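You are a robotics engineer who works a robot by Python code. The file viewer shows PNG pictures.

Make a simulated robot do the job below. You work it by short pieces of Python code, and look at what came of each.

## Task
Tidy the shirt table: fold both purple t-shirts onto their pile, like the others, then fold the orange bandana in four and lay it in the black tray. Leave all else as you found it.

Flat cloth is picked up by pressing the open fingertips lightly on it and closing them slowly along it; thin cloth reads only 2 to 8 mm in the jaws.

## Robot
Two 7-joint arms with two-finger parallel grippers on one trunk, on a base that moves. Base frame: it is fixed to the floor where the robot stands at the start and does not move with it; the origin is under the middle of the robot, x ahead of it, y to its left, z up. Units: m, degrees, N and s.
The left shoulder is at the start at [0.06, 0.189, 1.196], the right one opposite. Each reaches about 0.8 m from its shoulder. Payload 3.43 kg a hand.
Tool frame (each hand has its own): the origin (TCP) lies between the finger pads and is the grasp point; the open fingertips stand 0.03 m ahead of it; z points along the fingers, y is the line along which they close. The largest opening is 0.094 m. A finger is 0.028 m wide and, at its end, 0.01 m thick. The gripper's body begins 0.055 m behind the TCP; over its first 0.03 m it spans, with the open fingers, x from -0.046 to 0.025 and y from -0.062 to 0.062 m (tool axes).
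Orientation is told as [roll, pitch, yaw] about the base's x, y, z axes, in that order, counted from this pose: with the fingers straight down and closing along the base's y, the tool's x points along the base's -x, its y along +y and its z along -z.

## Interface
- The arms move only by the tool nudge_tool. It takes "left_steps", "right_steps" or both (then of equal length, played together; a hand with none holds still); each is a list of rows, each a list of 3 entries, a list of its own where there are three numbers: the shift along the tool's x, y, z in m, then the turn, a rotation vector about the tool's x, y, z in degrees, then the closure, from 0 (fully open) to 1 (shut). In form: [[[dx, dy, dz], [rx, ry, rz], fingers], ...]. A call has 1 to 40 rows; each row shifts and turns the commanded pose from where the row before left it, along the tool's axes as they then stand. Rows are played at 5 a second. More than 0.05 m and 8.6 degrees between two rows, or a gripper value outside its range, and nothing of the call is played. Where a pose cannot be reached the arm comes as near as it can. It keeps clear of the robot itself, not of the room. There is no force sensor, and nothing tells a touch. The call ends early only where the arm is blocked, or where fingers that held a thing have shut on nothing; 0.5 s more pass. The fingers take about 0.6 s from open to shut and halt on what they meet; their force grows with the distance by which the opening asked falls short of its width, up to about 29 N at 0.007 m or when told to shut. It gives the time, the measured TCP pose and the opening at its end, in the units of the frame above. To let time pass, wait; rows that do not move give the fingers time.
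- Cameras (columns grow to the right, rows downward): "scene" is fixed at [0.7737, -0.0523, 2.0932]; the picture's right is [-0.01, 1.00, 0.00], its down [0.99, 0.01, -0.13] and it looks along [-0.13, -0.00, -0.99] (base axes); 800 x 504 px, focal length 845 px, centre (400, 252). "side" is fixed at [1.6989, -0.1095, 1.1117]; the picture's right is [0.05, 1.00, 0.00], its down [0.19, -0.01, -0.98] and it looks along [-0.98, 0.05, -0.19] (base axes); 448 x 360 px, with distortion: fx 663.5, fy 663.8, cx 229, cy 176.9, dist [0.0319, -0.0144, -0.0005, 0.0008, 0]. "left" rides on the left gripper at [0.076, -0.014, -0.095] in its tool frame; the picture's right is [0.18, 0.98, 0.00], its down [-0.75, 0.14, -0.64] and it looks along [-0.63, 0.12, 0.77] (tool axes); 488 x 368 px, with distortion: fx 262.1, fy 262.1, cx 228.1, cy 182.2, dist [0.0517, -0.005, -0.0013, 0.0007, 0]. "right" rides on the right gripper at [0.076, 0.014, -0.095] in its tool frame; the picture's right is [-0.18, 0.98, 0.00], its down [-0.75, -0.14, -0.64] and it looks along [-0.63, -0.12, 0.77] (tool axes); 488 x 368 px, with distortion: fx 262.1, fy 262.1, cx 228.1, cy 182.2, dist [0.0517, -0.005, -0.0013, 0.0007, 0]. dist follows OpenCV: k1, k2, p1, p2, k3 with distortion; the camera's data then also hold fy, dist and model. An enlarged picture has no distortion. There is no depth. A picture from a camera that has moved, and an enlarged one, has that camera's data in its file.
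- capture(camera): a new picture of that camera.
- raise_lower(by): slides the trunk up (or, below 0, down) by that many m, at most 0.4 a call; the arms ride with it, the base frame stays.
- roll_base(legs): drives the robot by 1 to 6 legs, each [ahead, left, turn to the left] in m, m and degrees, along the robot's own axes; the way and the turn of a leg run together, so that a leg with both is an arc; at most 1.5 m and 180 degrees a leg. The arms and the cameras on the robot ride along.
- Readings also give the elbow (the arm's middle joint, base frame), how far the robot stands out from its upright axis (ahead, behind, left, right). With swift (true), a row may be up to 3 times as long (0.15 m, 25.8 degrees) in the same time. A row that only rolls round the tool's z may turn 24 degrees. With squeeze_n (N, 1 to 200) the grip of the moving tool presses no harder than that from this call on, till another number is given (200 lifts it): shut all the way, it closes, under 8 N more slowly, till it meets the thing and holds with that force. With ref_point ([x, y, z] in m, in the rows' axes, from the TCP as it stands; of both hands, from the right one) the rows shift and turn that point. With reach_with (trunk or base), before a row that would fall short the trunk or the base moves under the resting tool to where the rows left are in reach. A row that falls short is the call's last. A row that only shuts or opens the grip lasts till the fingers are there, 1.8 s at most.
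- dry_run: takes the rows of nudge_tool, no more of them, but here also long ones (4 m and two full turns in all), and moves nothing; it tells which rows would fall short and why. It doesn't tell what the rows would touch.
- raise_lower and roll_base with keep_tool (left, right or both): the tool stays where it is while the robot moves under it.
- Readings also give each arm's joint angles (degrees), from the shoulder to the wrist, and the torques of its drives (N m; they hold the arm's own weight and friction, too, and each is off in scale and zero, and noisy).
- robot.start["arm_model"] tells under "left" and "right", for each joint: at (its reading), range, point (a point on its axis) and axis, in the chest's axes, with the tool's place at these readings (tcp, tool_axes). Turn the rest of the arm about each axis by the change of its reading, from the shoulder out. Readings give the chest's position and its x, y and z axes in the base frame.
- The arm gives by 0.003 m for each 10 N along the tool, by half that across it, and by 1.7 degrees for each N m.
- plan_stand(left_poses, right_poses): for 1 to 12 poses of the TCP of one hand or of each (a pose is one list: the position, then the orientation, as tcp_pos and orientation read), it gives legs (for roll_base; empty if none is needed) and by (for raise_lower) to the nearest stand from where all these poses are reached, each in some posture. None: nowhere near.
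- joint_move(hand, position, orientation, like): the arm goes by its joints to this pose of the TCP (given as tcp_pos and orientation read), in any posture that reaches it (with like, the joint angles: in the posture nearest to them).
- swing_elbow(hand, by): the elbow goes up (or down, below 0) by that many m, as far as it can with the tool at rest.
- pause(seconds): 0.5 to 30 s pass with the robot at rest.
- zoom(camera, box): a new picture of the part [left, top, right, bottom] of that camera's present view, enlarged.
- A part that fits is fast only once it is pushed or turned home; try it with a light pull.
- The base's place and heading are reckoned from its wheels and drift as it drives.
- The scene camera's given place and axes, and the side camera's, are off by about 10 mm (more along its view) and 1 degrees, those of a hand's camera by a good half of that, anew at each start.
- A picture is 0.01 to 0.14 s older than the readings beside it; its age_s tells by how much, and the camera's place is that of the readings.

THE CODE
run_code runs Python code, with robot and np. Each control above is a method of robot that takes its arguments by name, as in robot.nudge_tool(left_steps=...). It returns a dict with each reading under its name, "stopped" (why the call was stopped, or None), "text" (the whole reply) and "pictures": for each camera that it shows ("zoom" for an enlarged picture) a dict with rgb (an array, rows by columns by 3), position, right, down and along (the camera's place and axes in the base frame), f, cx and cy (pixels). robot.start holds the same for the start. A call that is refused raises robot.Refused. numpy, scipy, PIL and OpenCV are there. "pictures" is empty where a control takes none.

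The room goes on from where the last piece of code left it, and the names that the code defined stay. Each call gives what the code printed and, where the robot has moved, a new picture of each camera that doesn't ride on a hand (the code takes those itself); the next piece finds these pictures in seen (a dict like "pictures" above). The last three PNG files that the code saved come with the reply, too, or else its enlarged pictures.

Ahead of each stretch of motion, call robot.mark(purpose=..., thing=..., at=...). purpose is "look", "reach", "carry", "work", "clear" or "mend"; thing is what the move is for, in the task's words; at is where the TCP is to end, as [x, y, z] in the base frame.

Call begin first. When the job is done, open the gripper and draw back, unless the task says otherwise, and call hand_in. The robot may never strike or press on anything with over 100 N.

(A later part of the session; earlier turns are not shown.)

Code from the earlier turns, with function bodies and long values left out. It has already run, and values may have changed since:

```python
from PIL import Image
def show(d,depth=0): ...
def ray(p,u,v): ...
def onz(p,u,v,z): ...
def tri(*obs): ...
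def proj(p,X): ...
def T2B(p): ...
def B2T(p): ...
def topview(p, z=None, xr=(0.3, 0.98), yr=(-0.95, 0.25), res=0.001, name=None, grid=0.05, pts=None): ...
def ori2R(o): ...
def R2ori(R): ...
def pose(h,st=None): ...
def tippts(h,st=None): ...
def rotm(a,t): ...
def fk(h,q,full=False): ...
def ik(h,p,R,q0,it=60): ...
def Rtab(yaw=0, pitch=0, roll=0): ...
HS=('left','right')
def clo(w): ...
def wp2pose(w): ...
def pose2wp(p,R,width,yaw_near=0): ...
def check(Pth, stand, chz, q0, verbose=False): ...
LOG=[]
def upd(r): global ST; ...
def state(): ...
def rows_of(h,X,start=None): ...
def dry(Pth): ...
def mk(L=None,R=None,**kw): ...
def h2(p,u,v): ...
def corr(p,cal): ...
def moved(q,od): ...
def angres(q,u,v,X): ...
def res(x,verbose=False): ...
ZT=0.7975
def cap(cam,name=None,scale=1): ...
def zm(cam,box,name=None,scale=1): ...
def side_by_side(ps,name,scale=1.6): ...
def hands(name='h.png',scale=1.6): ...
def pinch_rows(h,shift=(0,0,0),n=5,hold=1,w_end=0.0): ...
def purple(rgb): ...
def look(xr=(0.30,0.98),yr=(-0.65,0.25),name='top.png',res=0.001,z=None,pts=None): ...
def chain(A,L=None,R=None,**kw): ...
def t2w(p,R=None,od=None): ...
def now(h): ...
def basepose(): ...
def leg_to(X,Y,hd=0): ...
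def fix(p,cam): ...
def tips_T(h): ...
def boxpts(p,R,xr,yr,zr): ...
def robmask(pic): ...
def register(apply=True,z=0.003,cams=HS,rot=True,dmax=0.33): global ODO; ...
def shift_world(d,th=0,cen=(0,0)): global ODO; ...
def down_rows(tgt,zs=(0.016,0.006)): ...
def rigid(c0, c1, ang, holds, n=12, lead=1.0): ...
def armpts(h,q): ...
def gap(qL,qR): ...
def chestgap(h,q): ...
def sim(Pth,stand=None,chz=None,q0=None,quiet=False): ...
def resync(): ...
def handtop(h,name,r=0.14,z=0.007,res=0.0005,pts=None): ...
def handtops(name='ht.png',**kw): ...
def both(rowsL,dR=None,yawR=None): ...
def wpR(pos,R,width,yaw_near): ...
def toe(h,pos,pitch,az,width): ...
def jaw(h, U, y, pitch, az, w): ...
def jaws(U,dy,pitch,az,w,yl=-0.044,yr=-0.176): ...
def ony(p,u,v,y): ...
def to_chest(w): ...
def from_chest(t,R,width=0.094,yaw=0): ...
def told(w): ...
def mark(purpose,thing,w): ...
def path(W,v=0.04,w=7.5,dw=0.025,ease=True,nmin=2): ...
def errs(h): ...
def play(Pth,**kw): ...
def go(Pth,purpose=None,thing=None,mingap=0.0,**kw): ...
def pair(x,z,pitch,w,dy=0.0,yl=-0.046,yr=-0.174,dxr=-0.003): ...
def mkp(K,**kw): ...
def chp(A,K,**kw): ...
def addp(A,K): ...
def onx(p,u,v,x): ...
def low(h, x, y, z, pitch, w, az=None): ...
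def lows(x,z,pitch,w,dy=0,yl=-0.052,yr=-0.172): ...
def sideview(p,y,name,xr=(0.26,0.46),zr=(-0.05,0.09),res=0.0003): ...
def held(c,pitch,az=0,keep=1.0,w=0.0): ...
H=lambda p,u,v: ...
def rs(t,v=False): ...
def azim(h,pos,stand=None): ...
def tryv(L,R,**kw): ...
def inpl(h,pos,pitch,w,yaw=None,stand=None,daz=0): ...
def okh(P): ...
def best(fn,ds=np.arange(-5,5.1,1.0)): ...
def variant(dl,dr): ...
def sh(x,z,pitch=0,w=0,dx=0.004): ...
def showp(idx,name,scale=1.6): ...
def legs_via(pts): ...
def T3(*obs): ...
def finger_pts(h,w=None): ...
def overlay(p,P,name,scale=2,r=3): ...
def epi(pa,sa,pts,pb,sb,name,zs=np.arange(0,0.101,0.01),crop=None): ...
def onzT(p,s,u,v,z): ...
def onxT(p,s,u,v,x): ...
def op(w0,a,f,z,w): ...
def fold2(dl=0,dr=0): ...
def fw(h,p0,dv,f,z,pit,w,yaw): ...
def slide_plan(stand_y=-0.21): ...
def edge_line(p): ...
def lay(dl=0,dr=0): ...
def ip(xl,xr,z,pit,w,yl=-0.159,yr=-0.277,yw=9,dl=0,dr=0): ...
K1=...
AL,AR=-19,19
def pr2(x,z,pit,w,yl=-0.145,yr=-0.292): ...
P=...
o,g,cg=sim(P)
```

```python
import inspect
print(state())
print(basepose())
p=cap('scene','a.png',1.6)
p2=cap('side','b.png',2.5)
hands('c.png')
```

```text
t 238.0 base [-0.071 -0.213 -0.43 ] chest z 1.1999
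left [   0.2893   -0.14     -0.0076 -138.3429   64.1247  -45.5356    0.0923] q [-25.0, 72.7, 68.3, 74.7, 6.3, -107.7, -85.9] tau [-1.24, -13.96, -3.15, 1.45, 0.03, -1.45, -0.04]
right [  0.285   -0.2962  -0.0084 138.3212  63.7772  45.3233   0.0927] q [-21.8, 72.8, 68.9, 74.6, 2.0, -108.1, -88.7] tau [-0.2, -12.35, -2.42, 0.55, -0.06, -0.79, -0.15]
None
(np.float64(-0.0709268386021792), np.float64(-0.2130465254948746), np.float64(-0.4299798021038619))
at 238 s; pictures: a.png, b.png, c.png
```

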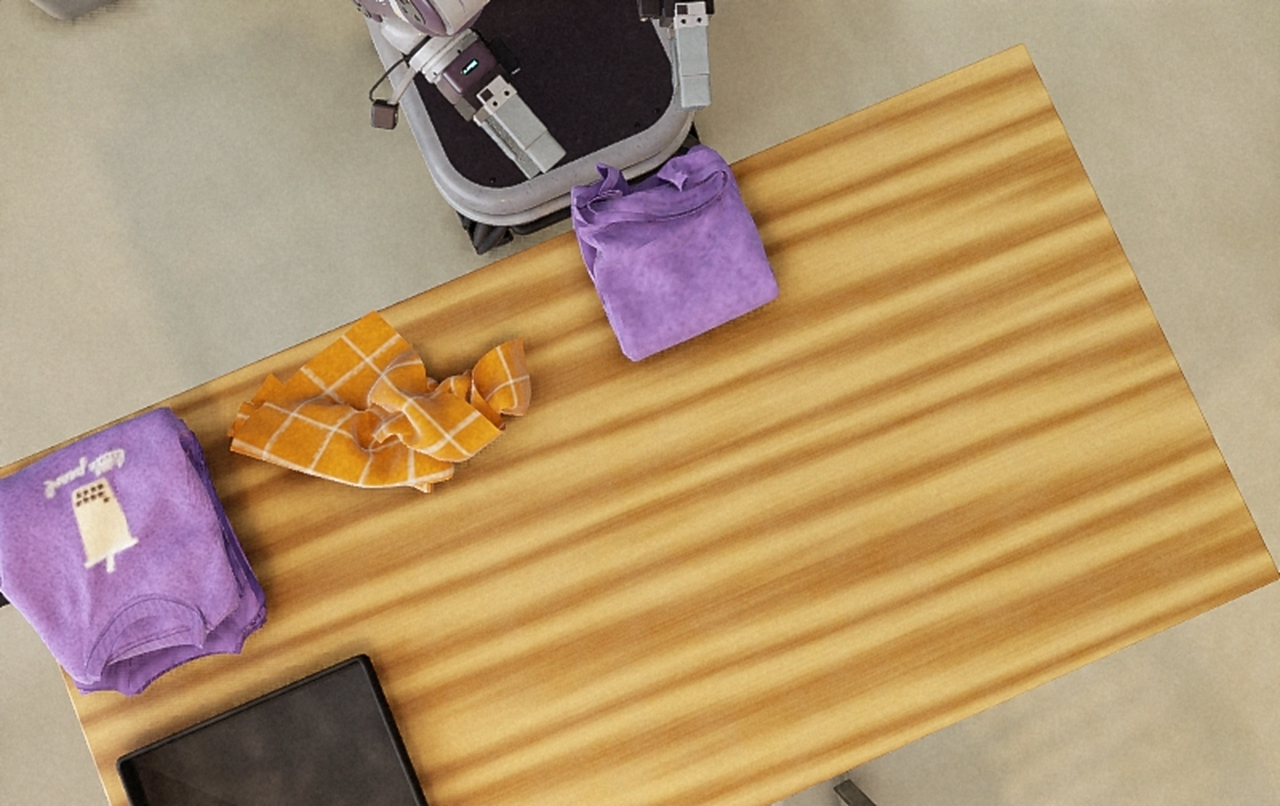

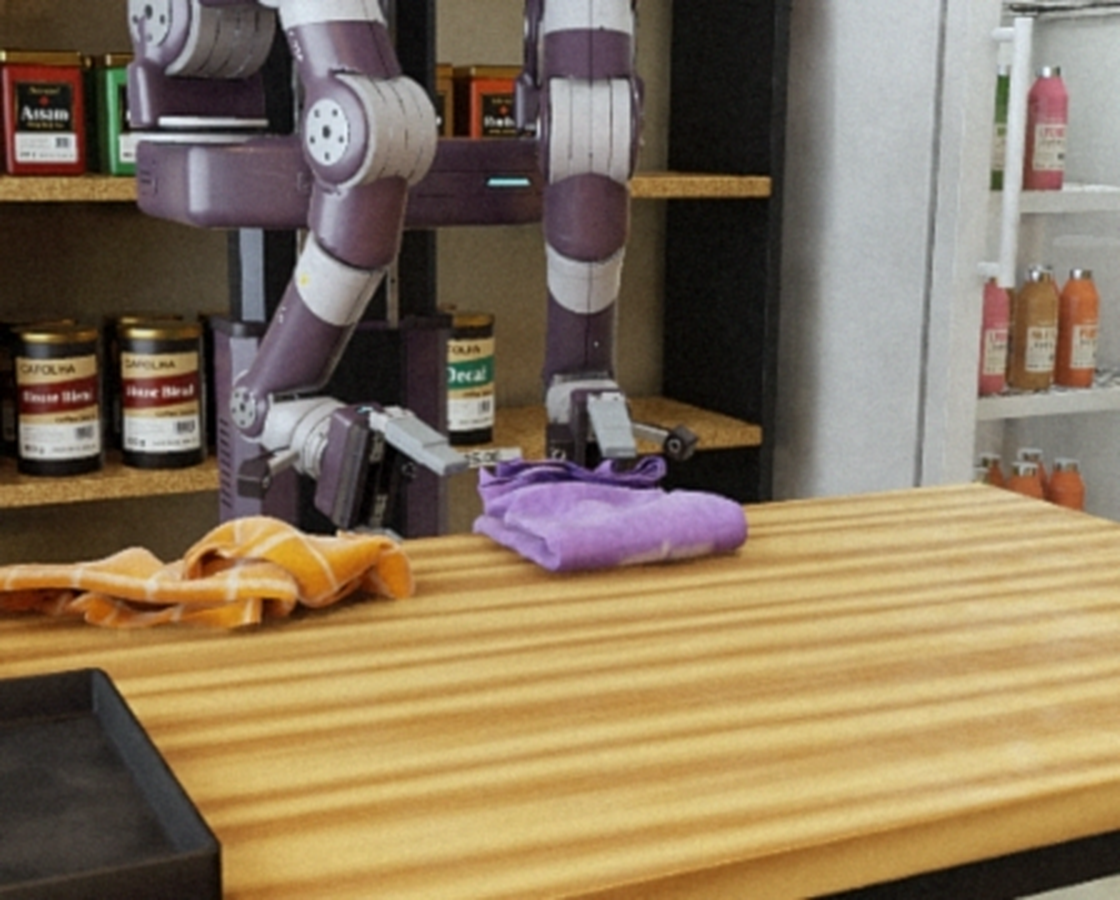

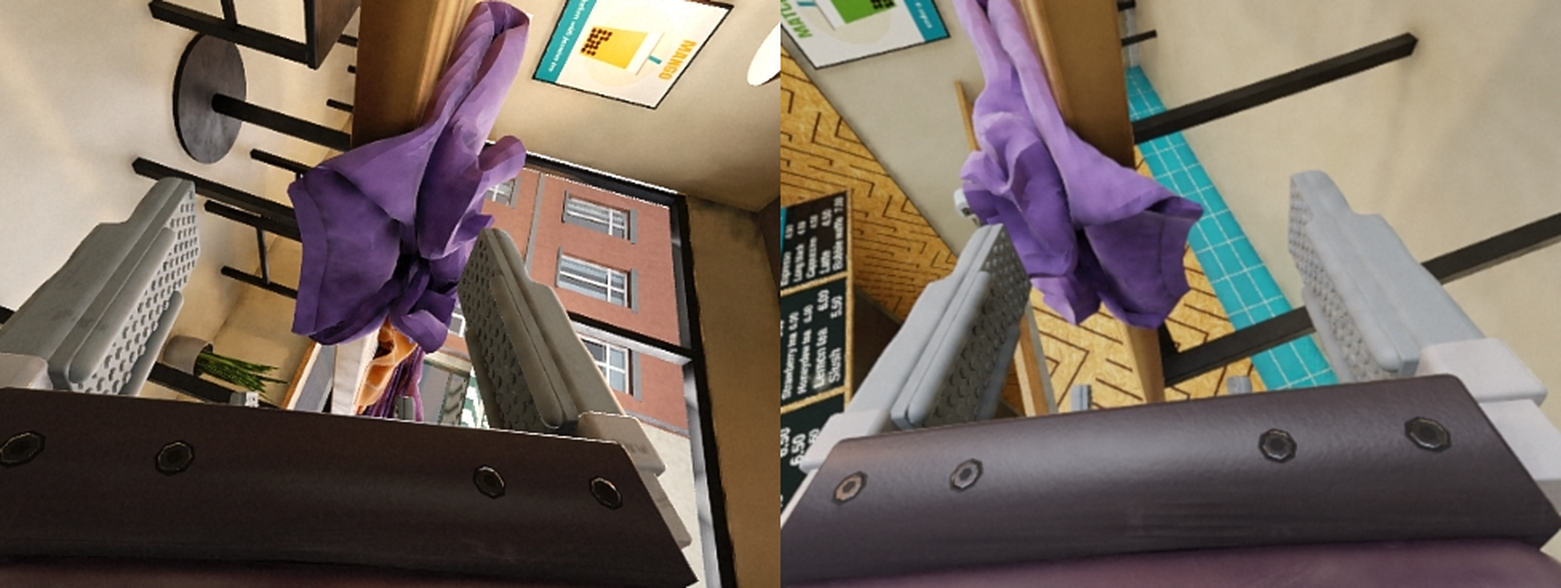

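```python
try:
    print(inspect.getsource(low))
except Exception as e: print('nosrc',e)
print(low('left',0.39,-0.18,0.04,30,0.094), low('right',0.39,-0.275,0.04,30,0.094))
print(pr2(0.289,-0.008,72,0.094,-0.14,-0.297))
print(AL,AR)
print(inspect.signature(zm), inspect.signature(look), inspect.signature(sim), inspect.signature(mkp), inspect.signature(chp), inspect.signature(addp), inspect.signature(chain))
sz=zm('scene',[345,70,505,200],'a.png',1.8)
d=zm('side',[175,160,315,250],'b.png',3)
import dis
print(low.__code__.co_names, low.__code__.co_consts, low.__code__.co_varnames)
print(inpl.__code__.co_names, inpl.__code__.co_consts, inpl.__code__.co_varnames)
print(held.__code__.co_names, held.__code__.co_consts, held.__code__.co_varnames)
```

```text
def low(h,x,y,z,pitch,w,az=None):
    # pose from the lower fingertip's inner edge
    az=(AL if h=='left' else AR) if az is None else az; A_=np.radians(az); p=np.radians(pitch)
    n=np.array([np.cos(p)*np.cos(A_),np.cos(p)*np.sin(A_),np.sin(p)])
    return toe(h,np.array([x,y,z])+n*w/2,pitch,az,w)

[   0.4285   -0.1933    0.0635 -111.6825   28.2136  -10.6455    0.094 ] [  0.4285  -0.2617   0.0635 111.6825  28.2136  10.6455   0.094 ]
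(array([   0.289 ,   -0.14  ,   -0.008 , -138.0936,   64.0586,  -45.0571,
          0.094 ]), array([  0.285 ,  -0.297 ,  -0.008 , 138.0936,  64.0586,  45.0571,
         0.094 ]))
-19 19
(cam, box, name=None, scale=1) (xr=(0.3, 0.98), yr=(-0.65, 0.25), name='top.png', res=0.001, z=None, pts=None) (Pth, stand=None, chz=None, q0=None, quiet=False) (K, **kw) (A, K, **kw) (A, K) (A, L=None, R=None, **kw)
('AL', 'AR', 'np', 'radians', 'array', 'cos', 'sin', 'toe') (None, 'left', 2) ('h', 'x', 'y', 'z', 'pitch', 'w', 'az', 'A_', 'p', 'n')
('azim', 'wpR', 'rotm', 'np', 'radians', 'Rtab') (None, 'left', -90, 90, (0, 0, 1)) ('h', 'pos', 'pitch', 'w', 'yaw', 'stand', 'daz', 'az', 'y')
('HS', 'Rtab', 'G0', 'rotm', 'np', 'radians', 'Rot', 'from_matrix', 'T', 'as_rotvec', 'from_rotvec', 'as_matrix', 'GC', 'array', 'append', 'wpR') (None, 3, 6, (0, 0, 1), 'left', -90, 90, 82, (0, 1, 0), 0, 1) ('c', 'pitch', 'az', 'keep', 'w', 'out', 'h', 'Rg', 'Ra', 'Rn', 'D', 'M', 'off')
at 238 s; pictures: a.png, b.png
```

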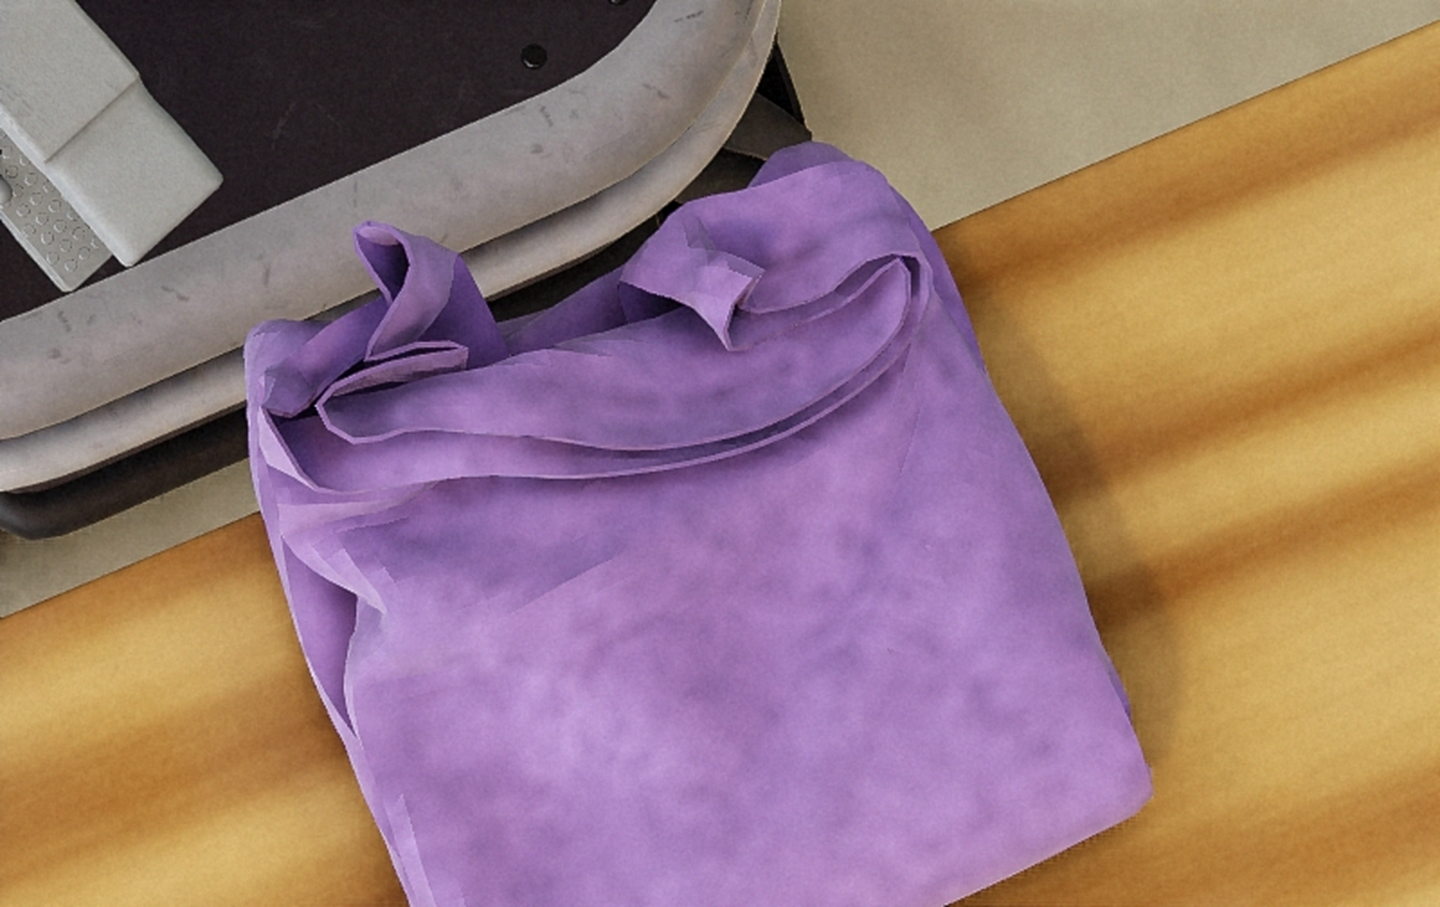

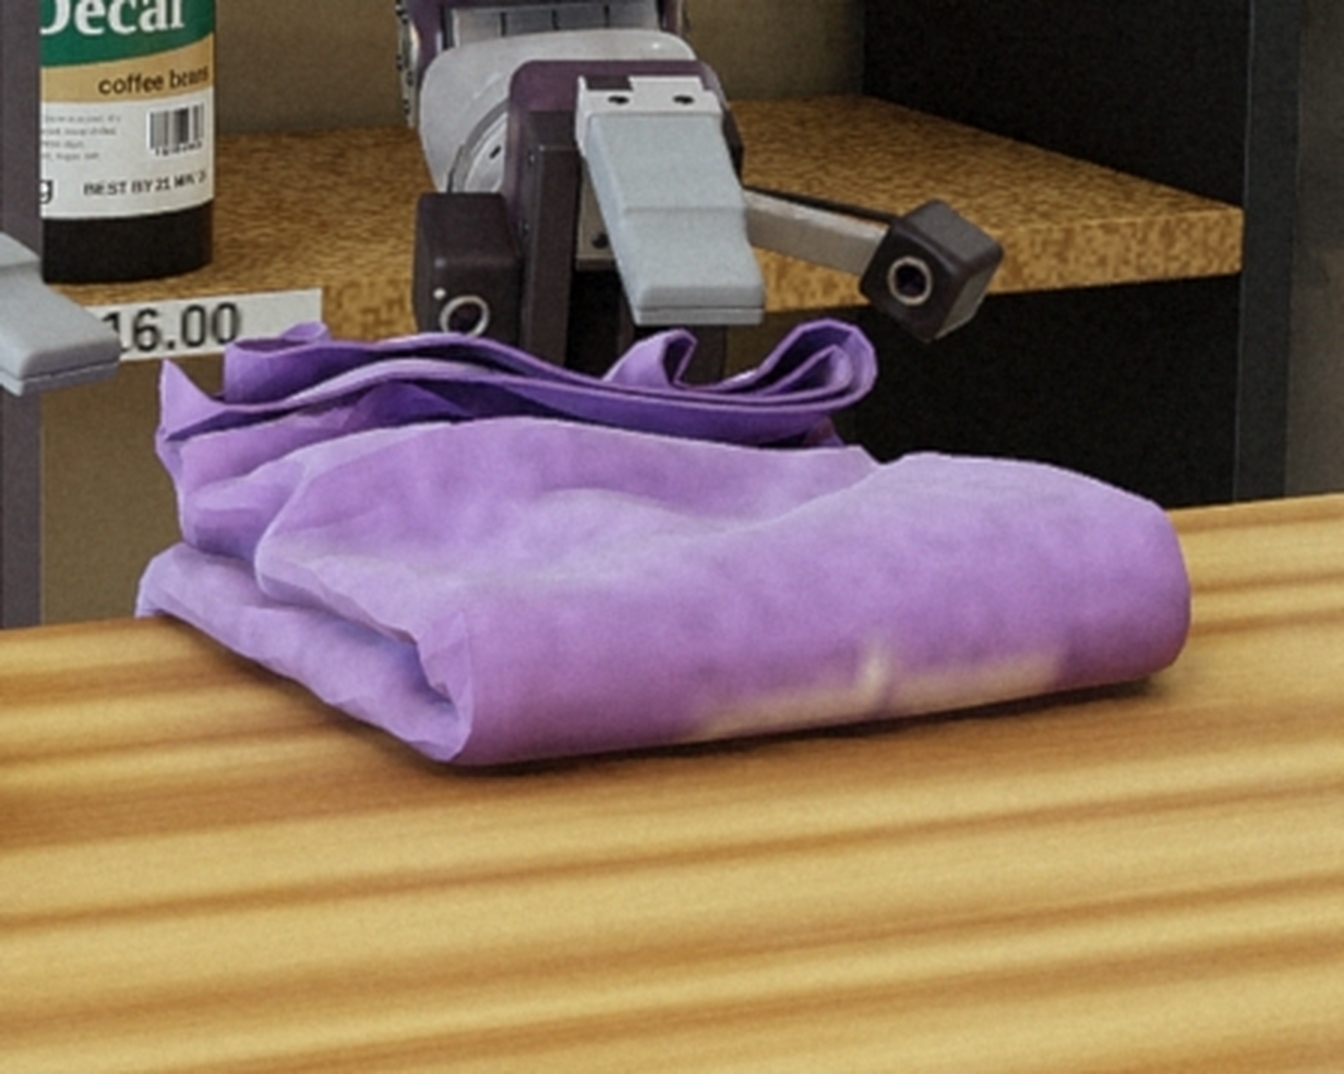

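```python
topview(sz,z=ZT+0.047,xr=(0.28,0.50),yr=(-0.34,-0.11),res=0.00025,name='a.png',grid=0.02)
def rk(h,x,y,z,pitch,w,roll,az=0):
    # pose from the near finger's outer tip edge; roll>0: tips toward the other hand
    s=-1 if h=='left' else 1; yw=-90 if h=='left' else 90
    R=rotm([0,0,1],np.radians(az))@Rtab(yw,pitch,s*roll)
    n=R[:,1]*np.sign(R[:,1]@np.array([np.cos(np.radians(pitch)),0,np.sin(np.radians(pitch))]))
    return wpR(np.array([x,y,z])+n*(w/2+0.008),R,w,yw)
for hh in HS: print(azim(hh,[0.42,-0.175 if hh=='left' else -0.27]))
def R2(x,z,pit,w=0.07,roll=9,yl=-0.175,yr=-0.268,dxr=0,dzr=0,a=0): return rk('left',x,yl,z,pit,w,roll,-a),rk('right',x+dxr,yr,z+dzr,pit,w,roll,a)
K=[pr2(0.291,0.04,66,0.094,-0.143,-0.294),pr2(0.345,0.10,45,0.085,-0.155,-0.285),R2(0.395,0.075,20,a=8),R2(0.408,0.052,12,a=3),R2(0.408,0.036,12,a=3)]
P=mkp(K); sim(P); print(dry(P)['text'][:600])
P2=chp(P,[R2(0.39,0.035,12,a=3),R2(0.37,0.042,12,a=3),R2(0.35,0.043,14,a=4),R2(0.33,0.036,18,a=6),R2(0.315,0.022,22,a=8)],v=0.015)
o,g,cg=sim(P2); print(np.round(g,3)); print(dry(P2)['text'][:600])
```

```text
-19.229027523568554
16.961788388609516
SIM n 11 ik {'left': 0.0002, 'right': 0.0002} arm gap [0.074 0.063 0.073 0.087 0.071 0.053 0.037 0.025 0.019 0.018 0.017] chest gap {'left': 0.016, 'right': 0.015}
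DRY: left hand would fall short: row 3 (row 3: the arm would meet the robot's body; short by 0.02 m and 4.0 degrees; another posture of the arm reaches the last pose; with reach_with the robot looks for a place from which the rows are in reach)
right hand would fall short: row 3 (row 3: the arm would meet the robot's body; short by 0.023 m and 5.0 degrees; another posture of the arm reaches the last pose; with reach_with the robot looks for a place from which the rows are in reach)
left hand would fall short: row 3 (row 3: the arm would meet the robot's body; short by 0.02 m and 4.0 degrees; another posture of the arm reaches the last pose; with reach_with the robot looks for a place from which the rows are in reach)
right hand would fall short: row 3 (row 3: the arm would meet the robot's body; short by 0.023 m and 5.0 degrees; another posture of the arm reaches the last pose; with reach_with the robot looks for a place from which the rows are in reach)
SIM n 20 ik {'left': 0.0003, 'right': 0.0003} arm gap (0.017, 12) chest gap {'left': 0.016, 'right': 0.015}
[0.074 0.063 0.073 0.087 0.071 0.053 0.037 0.025 0.019 0.018 0.017 0.017
 0.017 0.018 0.018 0.018 0.018 0.019 0.021 0.022]
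DRY: left hand would fall short: row 3 (row 3: the arm would meet the robot's body; short by 0.02 m and 4.0 degrees; another posture of the arm reaches the last pose; with reach_with the robot looks for a place from which the rows are in reach)
right hand would fall short: row 3 (row 3: the arm would meet the robot's body; short by 0.023 m and 5.0 degrees; another posture of the arm reaches the last pose; with reach_with the robot looks for a place from which the rows are in reach)
left hand would fall short: row 3 (row 3: the arm would meet the robot's body; short by 0.02 m and 4.0 degrees; another posture of the arm reaches the last pose; with reach_with the robot looks for a place from which the rows are in reach)
right hand would fall short: row 3 (row 3: the arm would meet the robot's body; short by 0.023 m and 5.0 degrees; another posture of the arm reaches the last pose; with reach_with the robot looks for a place from which the rows are in reach)
at 238 s; pictures: scene, side, a.png
```

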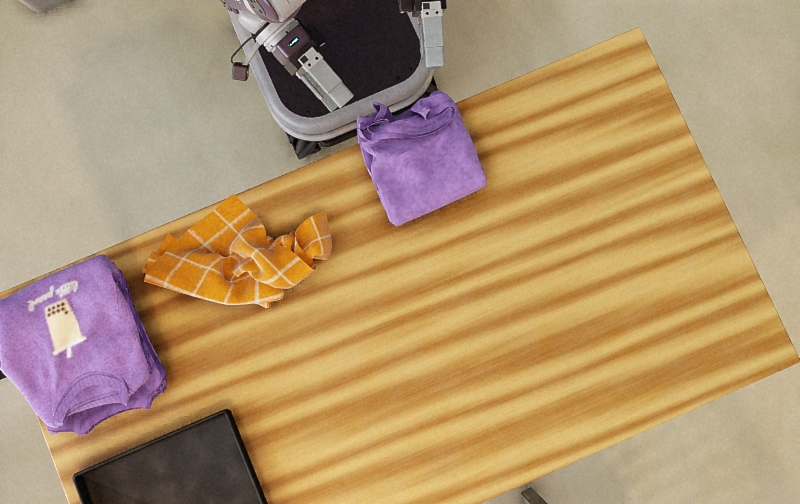

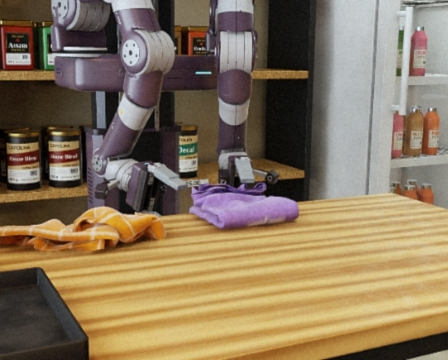

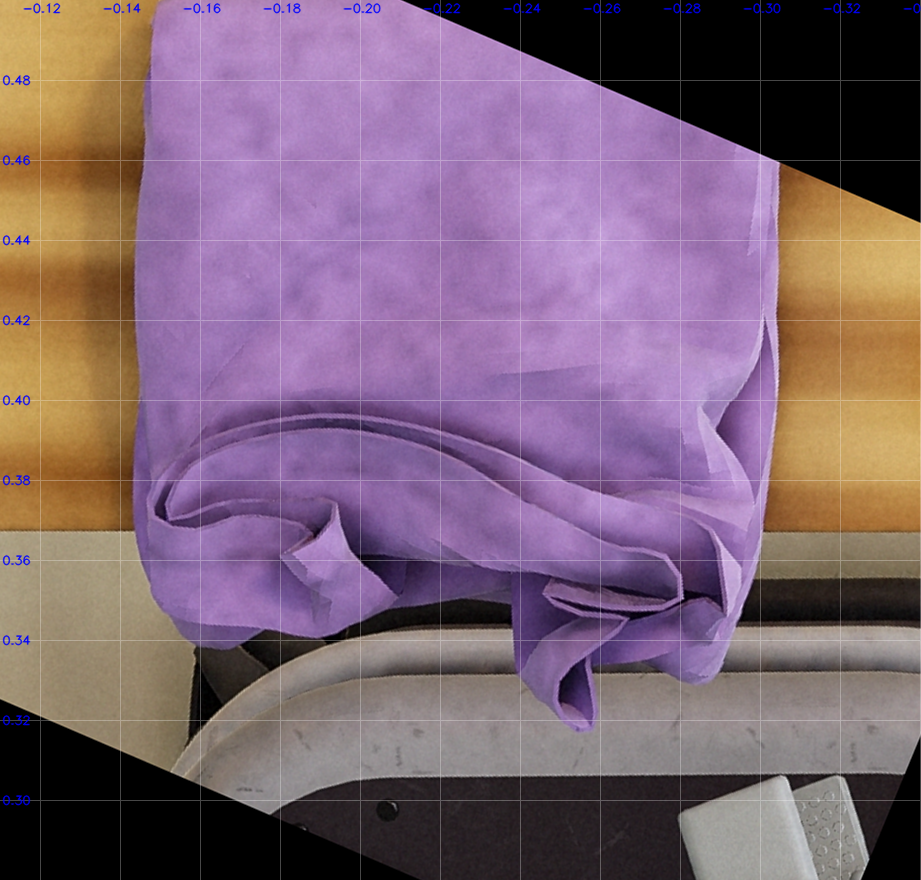

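```python
kw=dict(yl=-0.183,yr=-0.266,dxr=-0.012,dzr=0.002)
K=[pr2(0.293,0.022,60,0.094,-0.141,-0.296),pr2(0.305,0.06,45,0.09,-0.146,-0.292),pr2(0.345,0.092,30,0.08,-0.157,-0.284),R2(0.395,0.072,16,a=6,roll=10,**kw),R2(0.411,0.052,10,a=2,roll=12,**kw),R2(0.412,0.038,10,a=2,roll=12,**kw)]
P=mkp(K); o,g,cg=sim(P); print(dry(P)['text'][:400])
for h in HS:
    print(np.round(P[h],3)); print(np.round(o[h][1]).astype(int))
```

```text
SIM n 11 ik {'left': 0.0003, 'right': 0.0002} arm gap [0.078 0.073 0.072 0.075 0.078 0.059 0.039 0.02  0.014 0.022 0.022] chest gap {'left': 0.028, 'right': 0.027}
DRY: every row is in reach
every row is in reach
[[   0.29    -0.14     0.002 -132.536   61.212  -38.802    0.094]
 [   0.293   -0.141    0.02  -125.052   55.467  -30.025    0.094]
 [   0.297   -0.143    0.039 -119.923   49.258  -23.561    0.093]
 [   0.304   -0.146    0.058 -116.328   42.77   -18.573    0.09 ]
 [   0.317   -0.15     0.076 -114.042   36.22   -14.296    0.086]
 [   0.34    -0.155    0.091 -112.187   29.467  -10.932    0.081]
 [   0.373   -0.167    0.091 -107.773   23.734  -10.35     0.076]
 [   0.407   -0.179    0.089 -101.9     19.567  -10.78     0.072]
 [   0.435   -0.185    0.084  -96.35    15.126  -11.587    0.07 ]
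 [   0.453   -0.183    0.063  -92.081    9.712  -12.319    0.07 ]
 [   0.454   -0.183    0.045  -91.984    9.578  -12.337    0.07 ]]
[[ -25   66   68   81    6 -103  -86]
 [ -24   55   67   92    5  -95  -87]
 [ -23   45   64  102    4  -84  -88]
 [ -23   37   58  110    3  -71  -88]
 [ -22   31   50  115    3  -54  -89]
 [ -21   29   41  114    3  -35  -90]
 [ -19   33   34  107   -3  -20  -83]
 [ -18   40   24  102  -22   -9  -59]
 [ -16   62  -12  112  -92   -6   15]
 [ -14   69  -13  101 -139  -14   65]
 [ -14   72  -13   99 -137  -14   63]]
[[  0.286  -0.297   0.002 132.536  61.212  38.802   0.094]
 [  0.289  -0.296   0.02  125.052  55.467  30.025   0.094]
 [  0.293  -0.295   0.039 119.923  49.258  23.561   0.093]
 [  0.3    -0.292   0.058 116.328  42.77   18.573   0.09 ]
 [  0.313  -0.289   0.076 114.042  36.22   14.296   0.086]
 [  0.336  -0.285   0.091 112.187  29.467  10.932   0.081]
 [  0.367  -0.277   0.091 107.773  23.734  10.35    0.076]
 [  0.397  -0.268   0.089 101.9    19.567  10.78    0.072]
 [  0.423  -0.264   0.086  96.35   15.126  11.587   0.07 ]
 [  0.441  -0.266   0.065  92.081   9.712  12.319   0.07 ]
 [  0.442  -0.266   0.047  91.984   9.578  12.337   0.07 ]]
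[[ -21   67   69   81    1 -104  -89]
 [ -20   55   68   92    1  -96  -89]
 [ -20   45   64  102    1  -85  -90]
 [ -20   37   58  110    0  -72  -90]
 [ -20   31   50  115    0  -55  -90]
 [ -19   29   41  115    0  -36  -91]
 [ -17   32   34  109   -7  -21  -82]
 [ -16   39   25  104  -24  -11  -60]
 [ -14   59   -8  114  -75   -8   -5]
 [ -12   67  -13  105 -131  -13   54]
 [ -12   70  -13  103 -129  -13   51]]
at 238 s; pictures: scene, side
```

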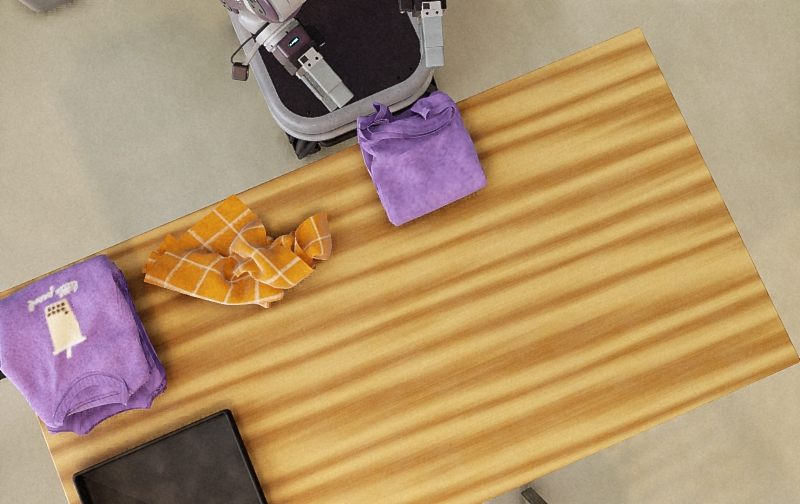

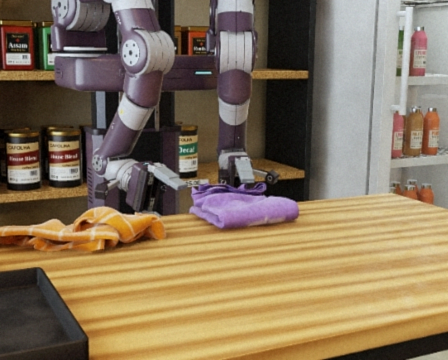

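```python
def rk2(h,x,y,z,pitch,w,yw=0):
    s=-1 if h=='left' else 1
    a=inpl(h,(x+w/2,y,z),pitch,w,s*(90+yw)); R=Rtab(*a[3:6])
    n=R[:,1]*np.sign(R[0,1]); a[:3]=np.array([x,y,z])+n*(w/2+0.008); return a
def R2(x,z,pit,w=0.05,yl=-0.173,yr=-0.274,dxr=-0.012,dzr=0.002,yw=0): return rk2('left',x,yl,z,pit,w,yw),rk2('right',x+dxr,yr,z+dzr,pit,w,yw)
K=[pr2(0.293,0.022,60,0.094,-0.141,-0.296),pr2(0.305,0.06,45,0.085,-0.146,-0.292),pr2(0.345,0.088,32,0.065,-0.157,-0.284),R2(0.395,0.072,22,yw=4),R2(0.411,0.052,17),R2(0.412,0.038,17)]
P=mkp(K); o,g,cg=sim(P); print(dry(P)['text'][:400])
for h in HS:
    print(np.round(P[h][-4:],3)); print(np.round(o[h][1]).astype(int))
```

```text
SIM n 11 ik {'left': 0.0003, 'right': 0.0003} arm gap [0.078 0.074 0.072 0.074 0.082 0.065 0.043 0.025 0.013 0.01  0.01 ] chest gap {'left': 0.028, 'right': 0.027}
DRY: every row is in reach
every row is in reach
[[   0.399   -0.171    0.086 -101.786   24.121   -8.85     0.053]
 [   0.425   -0.175    0.084  -95.452   20.807   -7.513    0.05 ]
 [   0.442   -0.173    0.063  -90.833   16.174   -5.528    0.05 ]
 [   0.444   -0.173    0.047  -90.778   16.114   -5.489    0.05 ]]
[[ -25   67   68   81    6 -103  -86]
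 [ -24   57   67   91    5  -96  -87]
 [ -23   47   64  100    4  -86  -87]
 [ -23   39   59  108    3  -74  -88]
 [ -22   33   52  114    3  -60  -89]
 [ -21   30   43  114    2  -42  -90]
 [ -20   32   37  109    2  -26  -87]
 [ -19   36   32  102    2  -16  -82]
 [ -19   41   28   95    1   -5  -76]
 [ -18   48   24   87    2    4  -74]
 [ -18   50   24   85    2    3  -74]]
[[  0.389  -0.275   0.087 101.681  24.354   8.279   0.053]
 [  0.413  -0.272   0.086  95.323  21.064   6.729   0.05 ]
 [  0.43   -0.274   0.066  90.757  16.358   4.938   0.05 ]
 [  0.432  -0.274   0.049  90.703  16.297   4.905   0.05 ]]
[[ -21   67   69   80    1 -104  -89]
 [ -20   57   68   91    1  -97  -89]
 [ -20   47   65  100    1  -87  -90]
 [ -20   39   60  109    0  -75  -90]
 [ -20   33   53  114    0  -61  -90]
 [ -19   29   44  115   -1  -43  -91]
 [ -18   31   37  110   -1  -28  -87]
 [ -18   35   33  105    0  -18  -82]
 [ -17   38   29   99    0   -8  -77]
 [ -16   45   25   91    2    2  -76]
 [ -16   47   27   88    4    1  -78]]
at 238 s; pictures: scene, side
```

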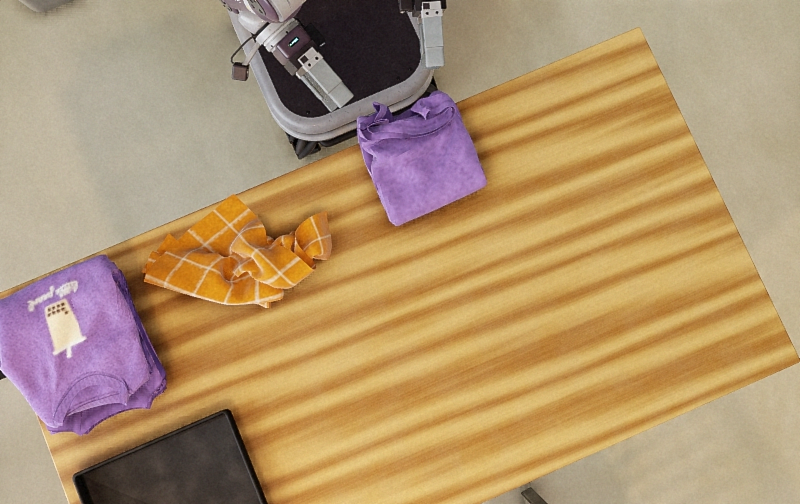

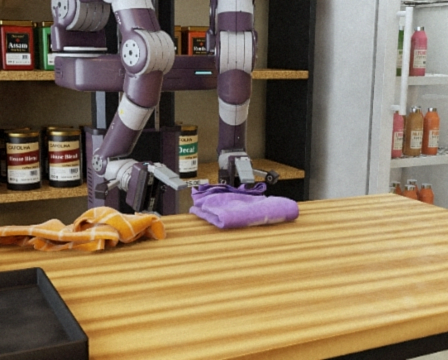

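```python
kw=dict(yl=-0.171,yr=-0.276)
K=[pr2(0.293,0.022,60,0.094,-0.141,-0.296),pr2(0.305,0.06,45,0.085,-0.146,-0.292),pr2(0.345,0.088,32,0.065,-0.157,-0.284),R2(0.395,0.072,23,yw=4,**kw),R2(0.410,0.052,19,**kw),R2(0.411,0.038,19,**kw)]
P=mkp(K); go(P,'mend','purple t-shirt 2: curled hem')
hands('c.png'); d=zm('side',[175,150,315,250],'b.png',2)
```

```text
SIM n 10 ik {'left': 0.0003, 'right': 0.0003} arm gap [0.078 0.073 0.072 0.076 0.075 0.054 0.034 0.02  0.016 0.016] chest gap {'left': 0.028, 'right': 0.027}
DRY: every row is in reach
left cmd [  0.442  -0.17    0.048 -90.971  18.024  -6.115   0.05 ] err mm [ 0.3 -0.   0.7] deg 0.1 w 0.0504 q [-17  49  25  89  -5  -2 -68] tau [-0.85, -20.76, -12.62, -4.01]
right cmd [ 0.43  -0.276  0.05  90.875 18.229  5.453  0.05 ] err mm [-0.7 -0.4 -0.2] deg 0.1 w 0.0507 q [-17  46  28  91   2  -4 -75] tau [-0.64, -18.5, -12.22, -2.52]
at 241 s; pictures: scene, side, c.png, b.png
```

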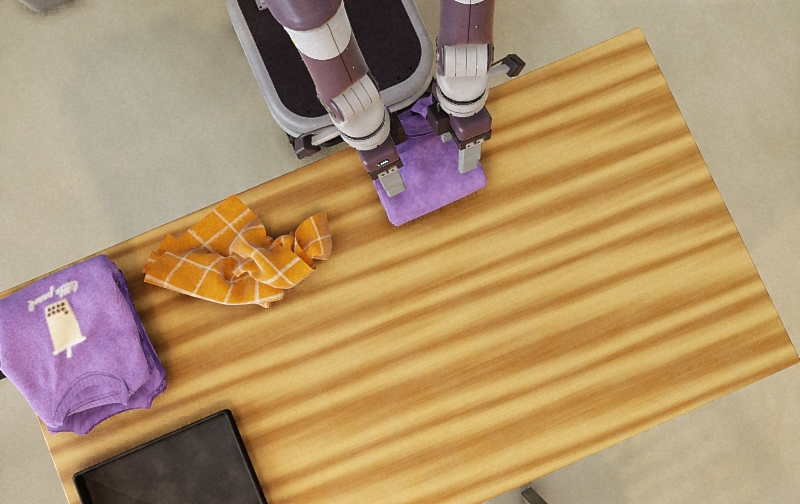

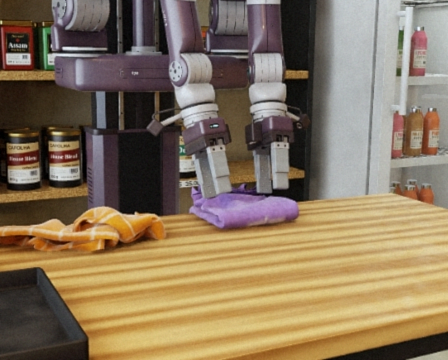

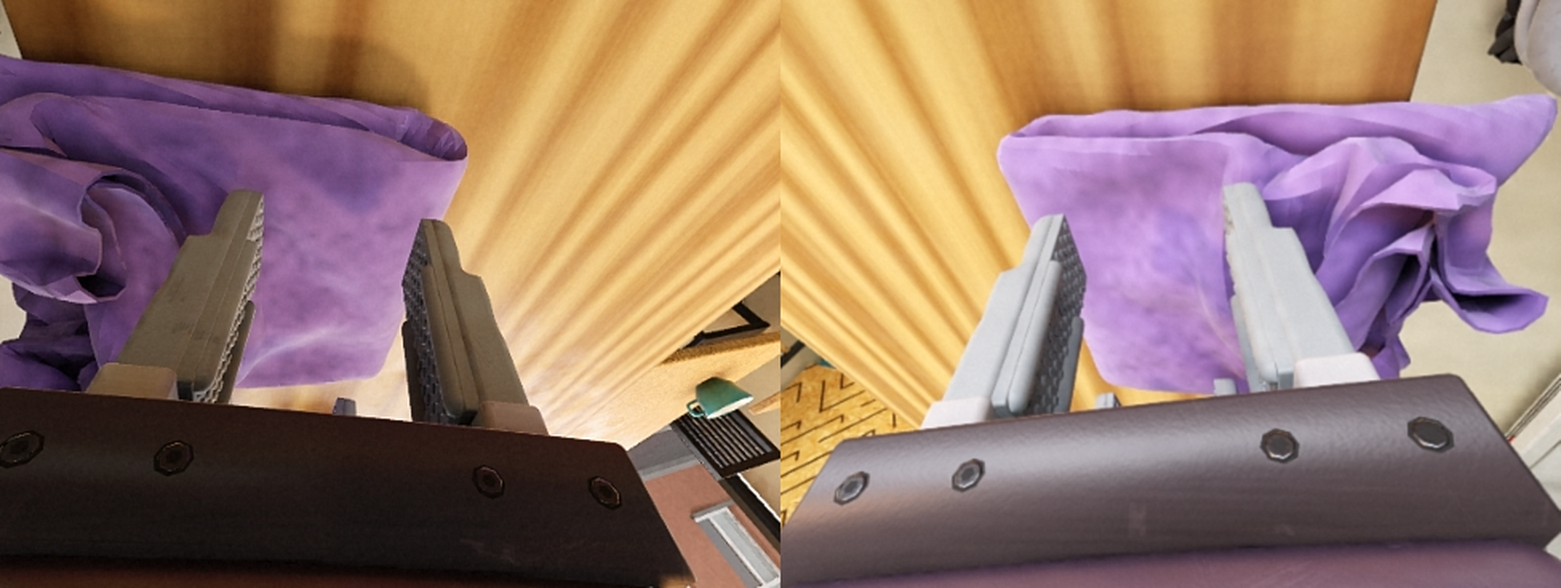

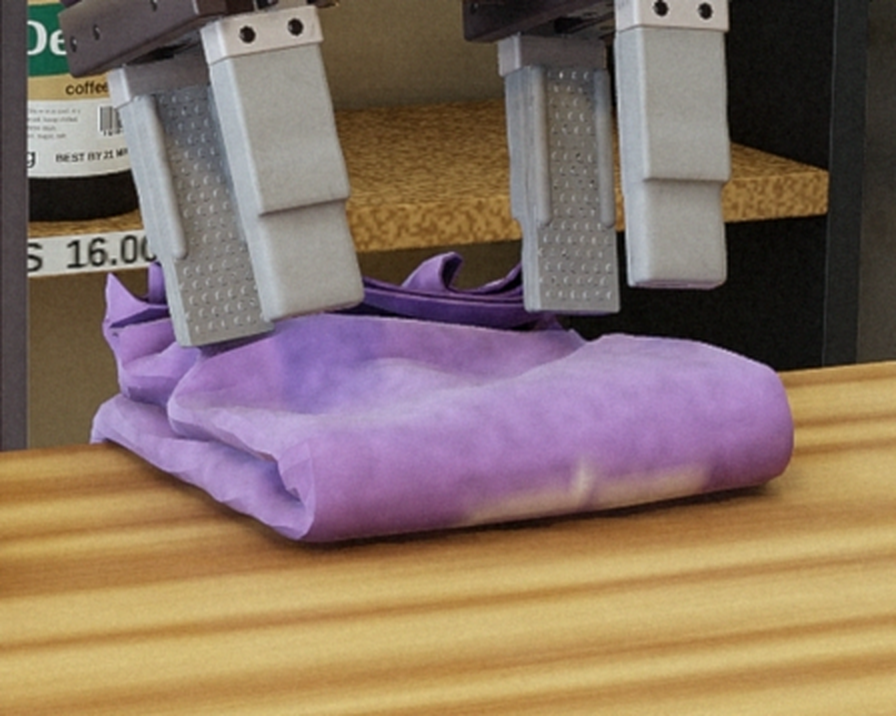

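```python
K=[R2(0.408,0.029,19,dzr=0.007,**kw),R2(0.39,0.028,19,dzr=0.005,dxr=-0.01,**kw),R2(0.37,0.031,19,dzr=0.003,dxr=-0.008,**kw),R2(0.35,0.032,20,dzr=0.001,dxr=-0.006,**kw)]
P=mkp(K,v=0.014); go(P,'mend','purple t-shirt 2: curled hem')
hands('c.png'); d=zm('side',[175,150,315,250],'b.png',2)
```

```text
SIM n 6 ik {'left': 0.0003, 'right': 0.0003} arm gap [0.017 0.017 0.018 0.018 0.02  0.02 ] chest gap {'left': 0.186, 'right': 0.183}
DRY: every row is in reach
left cmd [  0.381  -0.17    0.043 -91.209  18.652  -7.351   0.05 ] err mm [ 0.9 -0.1 -0.3] deg 0.3 w 0.0504 q [-20  42  32  98  -2 -13 -68] tau [-1.1, -18.41, -11.49, -3.13]
right cmd [ 0.375 -0.277  0.044 91.087 18.953  6.506  0.05 ] err mm [ 0.2  0.1 -0.3] deg 0.3 w 0.0507 q [-19  41  34 100   1 -14 -72] tau [-0.35, -17.93, -10.73, -1.62]
at 243 s; pictures: scene, side, c.png, b.png
```

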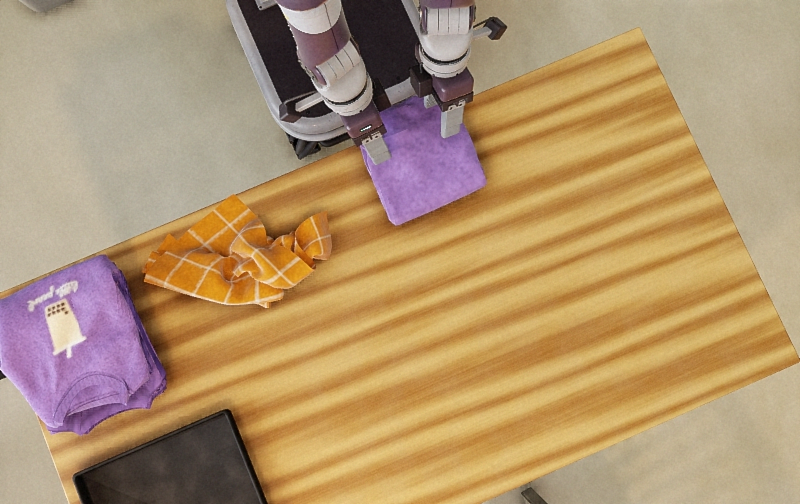

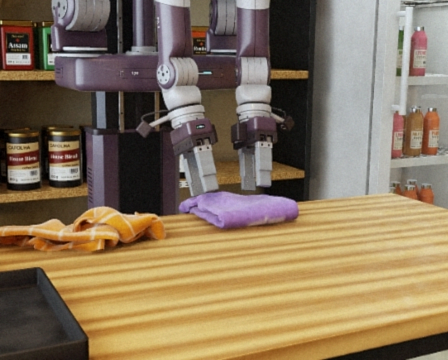

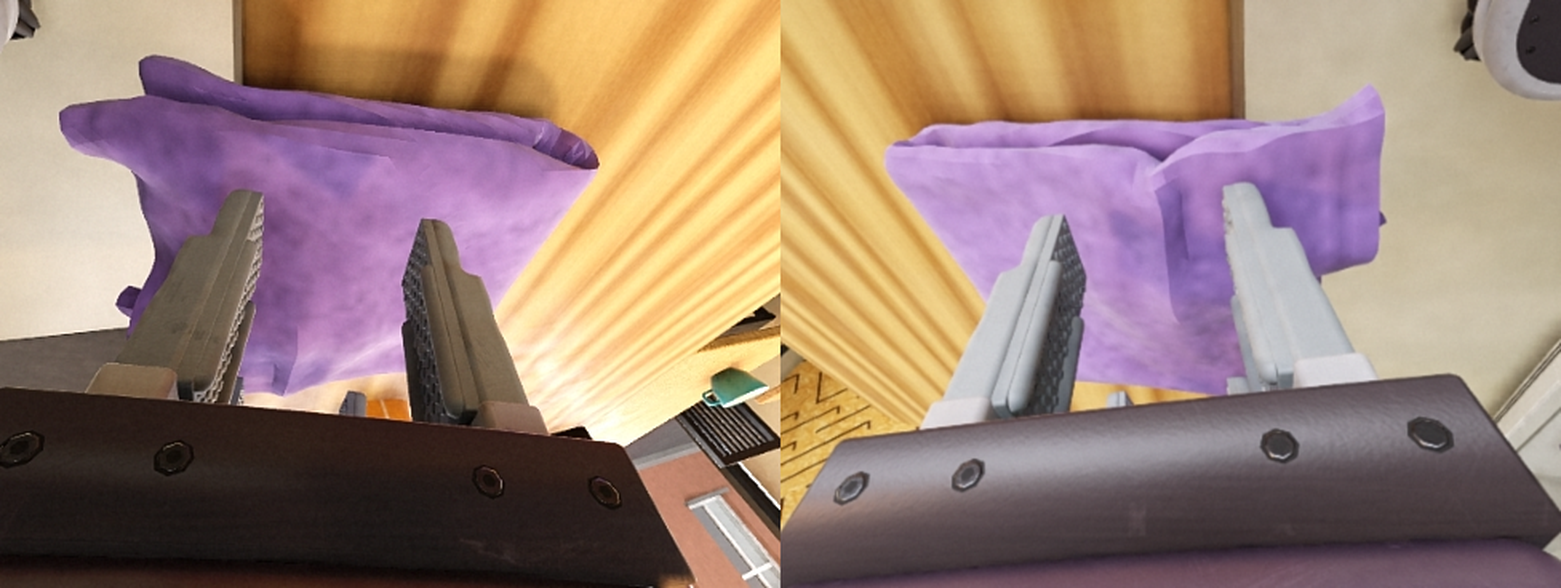

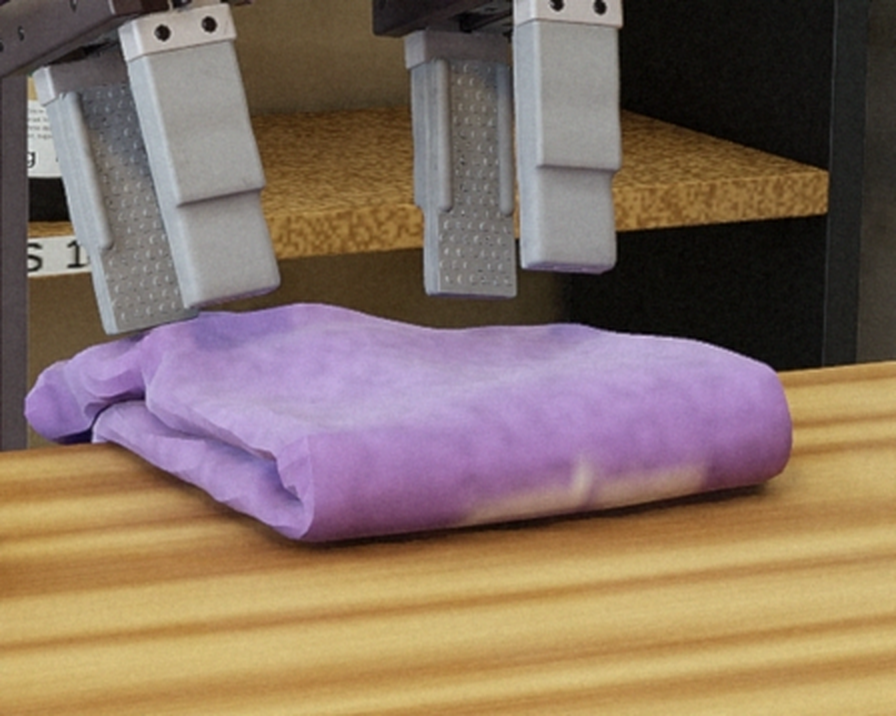

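```python
pl,pr=cap('left'),cap('right')
sz=zm('scene',[335,60,505,230],'a.png',1.3)
handtops('c.png',z=ZT+0.005,xr=(0.24,0.54),yr=(-0.36,-0.08),res=0.0004,grid=0.02)
```

```text
Traceback (most recent call last):
  File "code166", line 3, in <module>
    handtops('c.png',z=ZT+0.005,xr=(0.24,0.54),yr=(-0.36,-0.08),res=0.0004,grid=0.02)
    ~~~~~~~~^^^^^^^^^^^^^^^^^^^^^^^^^^^^^^^^^^^^^^^^^^^^^^^^^^^^^^^^^^^^^^^^^^^^^^^^^
  File "code39", line 9, in handtops
    handtop('left','_a.png',**kw); handtop('right','_b.png',**kw)
    ~~~~~~~^^^^^^^^^^^^^^^^^^^^^^
TypeError: handtop() got an unexpected keyword argument 'xr'. Did you mean 'r'?
at 243 s; pictures: a.png
```

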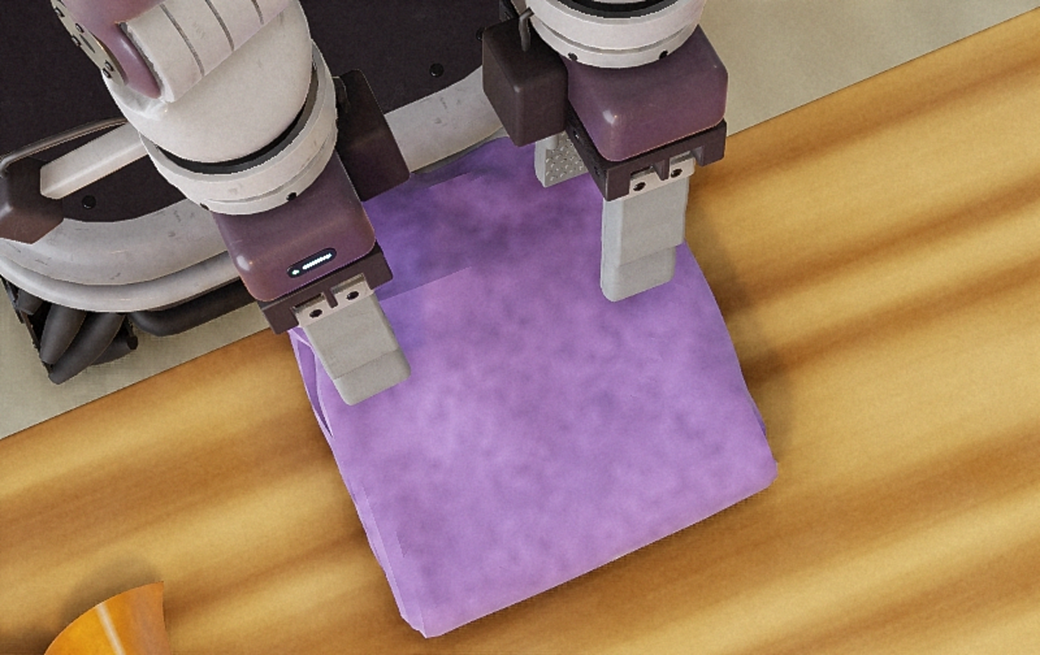

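```python
def two(name,z,xr,yr,res=0.0004,grid=0.02,pts=None):
    ims=[]
    for h in HS:
        topview(cap(h),z=ZT+z,xr=xr,yr=yr,res=res,grid=grid,name='_t.png',pts=pts); ims.append(Image.open('_t.png').copy())
    o=Image.new('RGB',(ims[0].width*2+10,ims[0].height)); o.paste(ims[0],(0,0)); o.paste(ims[1],(ims[0].width+10,0)); import os; os.remove('_t.png'); o.save(name)
two('c.png',0.005,(0.24,0.54),(-0.36,-0.08))
for z in (-0.01,0.0,0.01,0.02):
    print(z,'L hem corner',onzT(pl,1.6,60,120,z),'L shoulder',onzT(pl,1.6,143,58,z),'R corner',onzT(pr,1.6,1375-780,87,z),onzT(pr,1.6,1378-780,255,z))
```

```text
-0.01 L hem corner [ 0.2993 -0.1605 -0.01  ] L shoulder [ 0.3265 -0.1386 -0.01  ] R corner [ 0.3102 -0.2965 -0.01  ] [ 0.2972 -0.2241 -0.01  ]
0.0 L hem corner [ 0.3018 -0.1551  0.    ] L shoulder [ 0.3272 -0.1346  0.    ] R corner [ 0.3112 -0.3008  0.    ] [ 0.299  -0.2331  0.    ]
0.01 L hem corner [ 0.3042 -0.1497  0.01  ] L shoulder [ 0.3279 -0.1307  0.01  ] R corner [ 0.3121 -0.3052  0.01  ] [ 0.3008 -0.2421  0.01  ]
0.02 L hem corner [ 0.3067 -0.1444  0.02  ] L shoulder [ 0.3287 -0.1267  0.02  ] R corner [ 0.313  -0.3096  0.02  ] [ 0.3025 -0.2511  0.02  ]
at 243 s; pictures: c.png
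```

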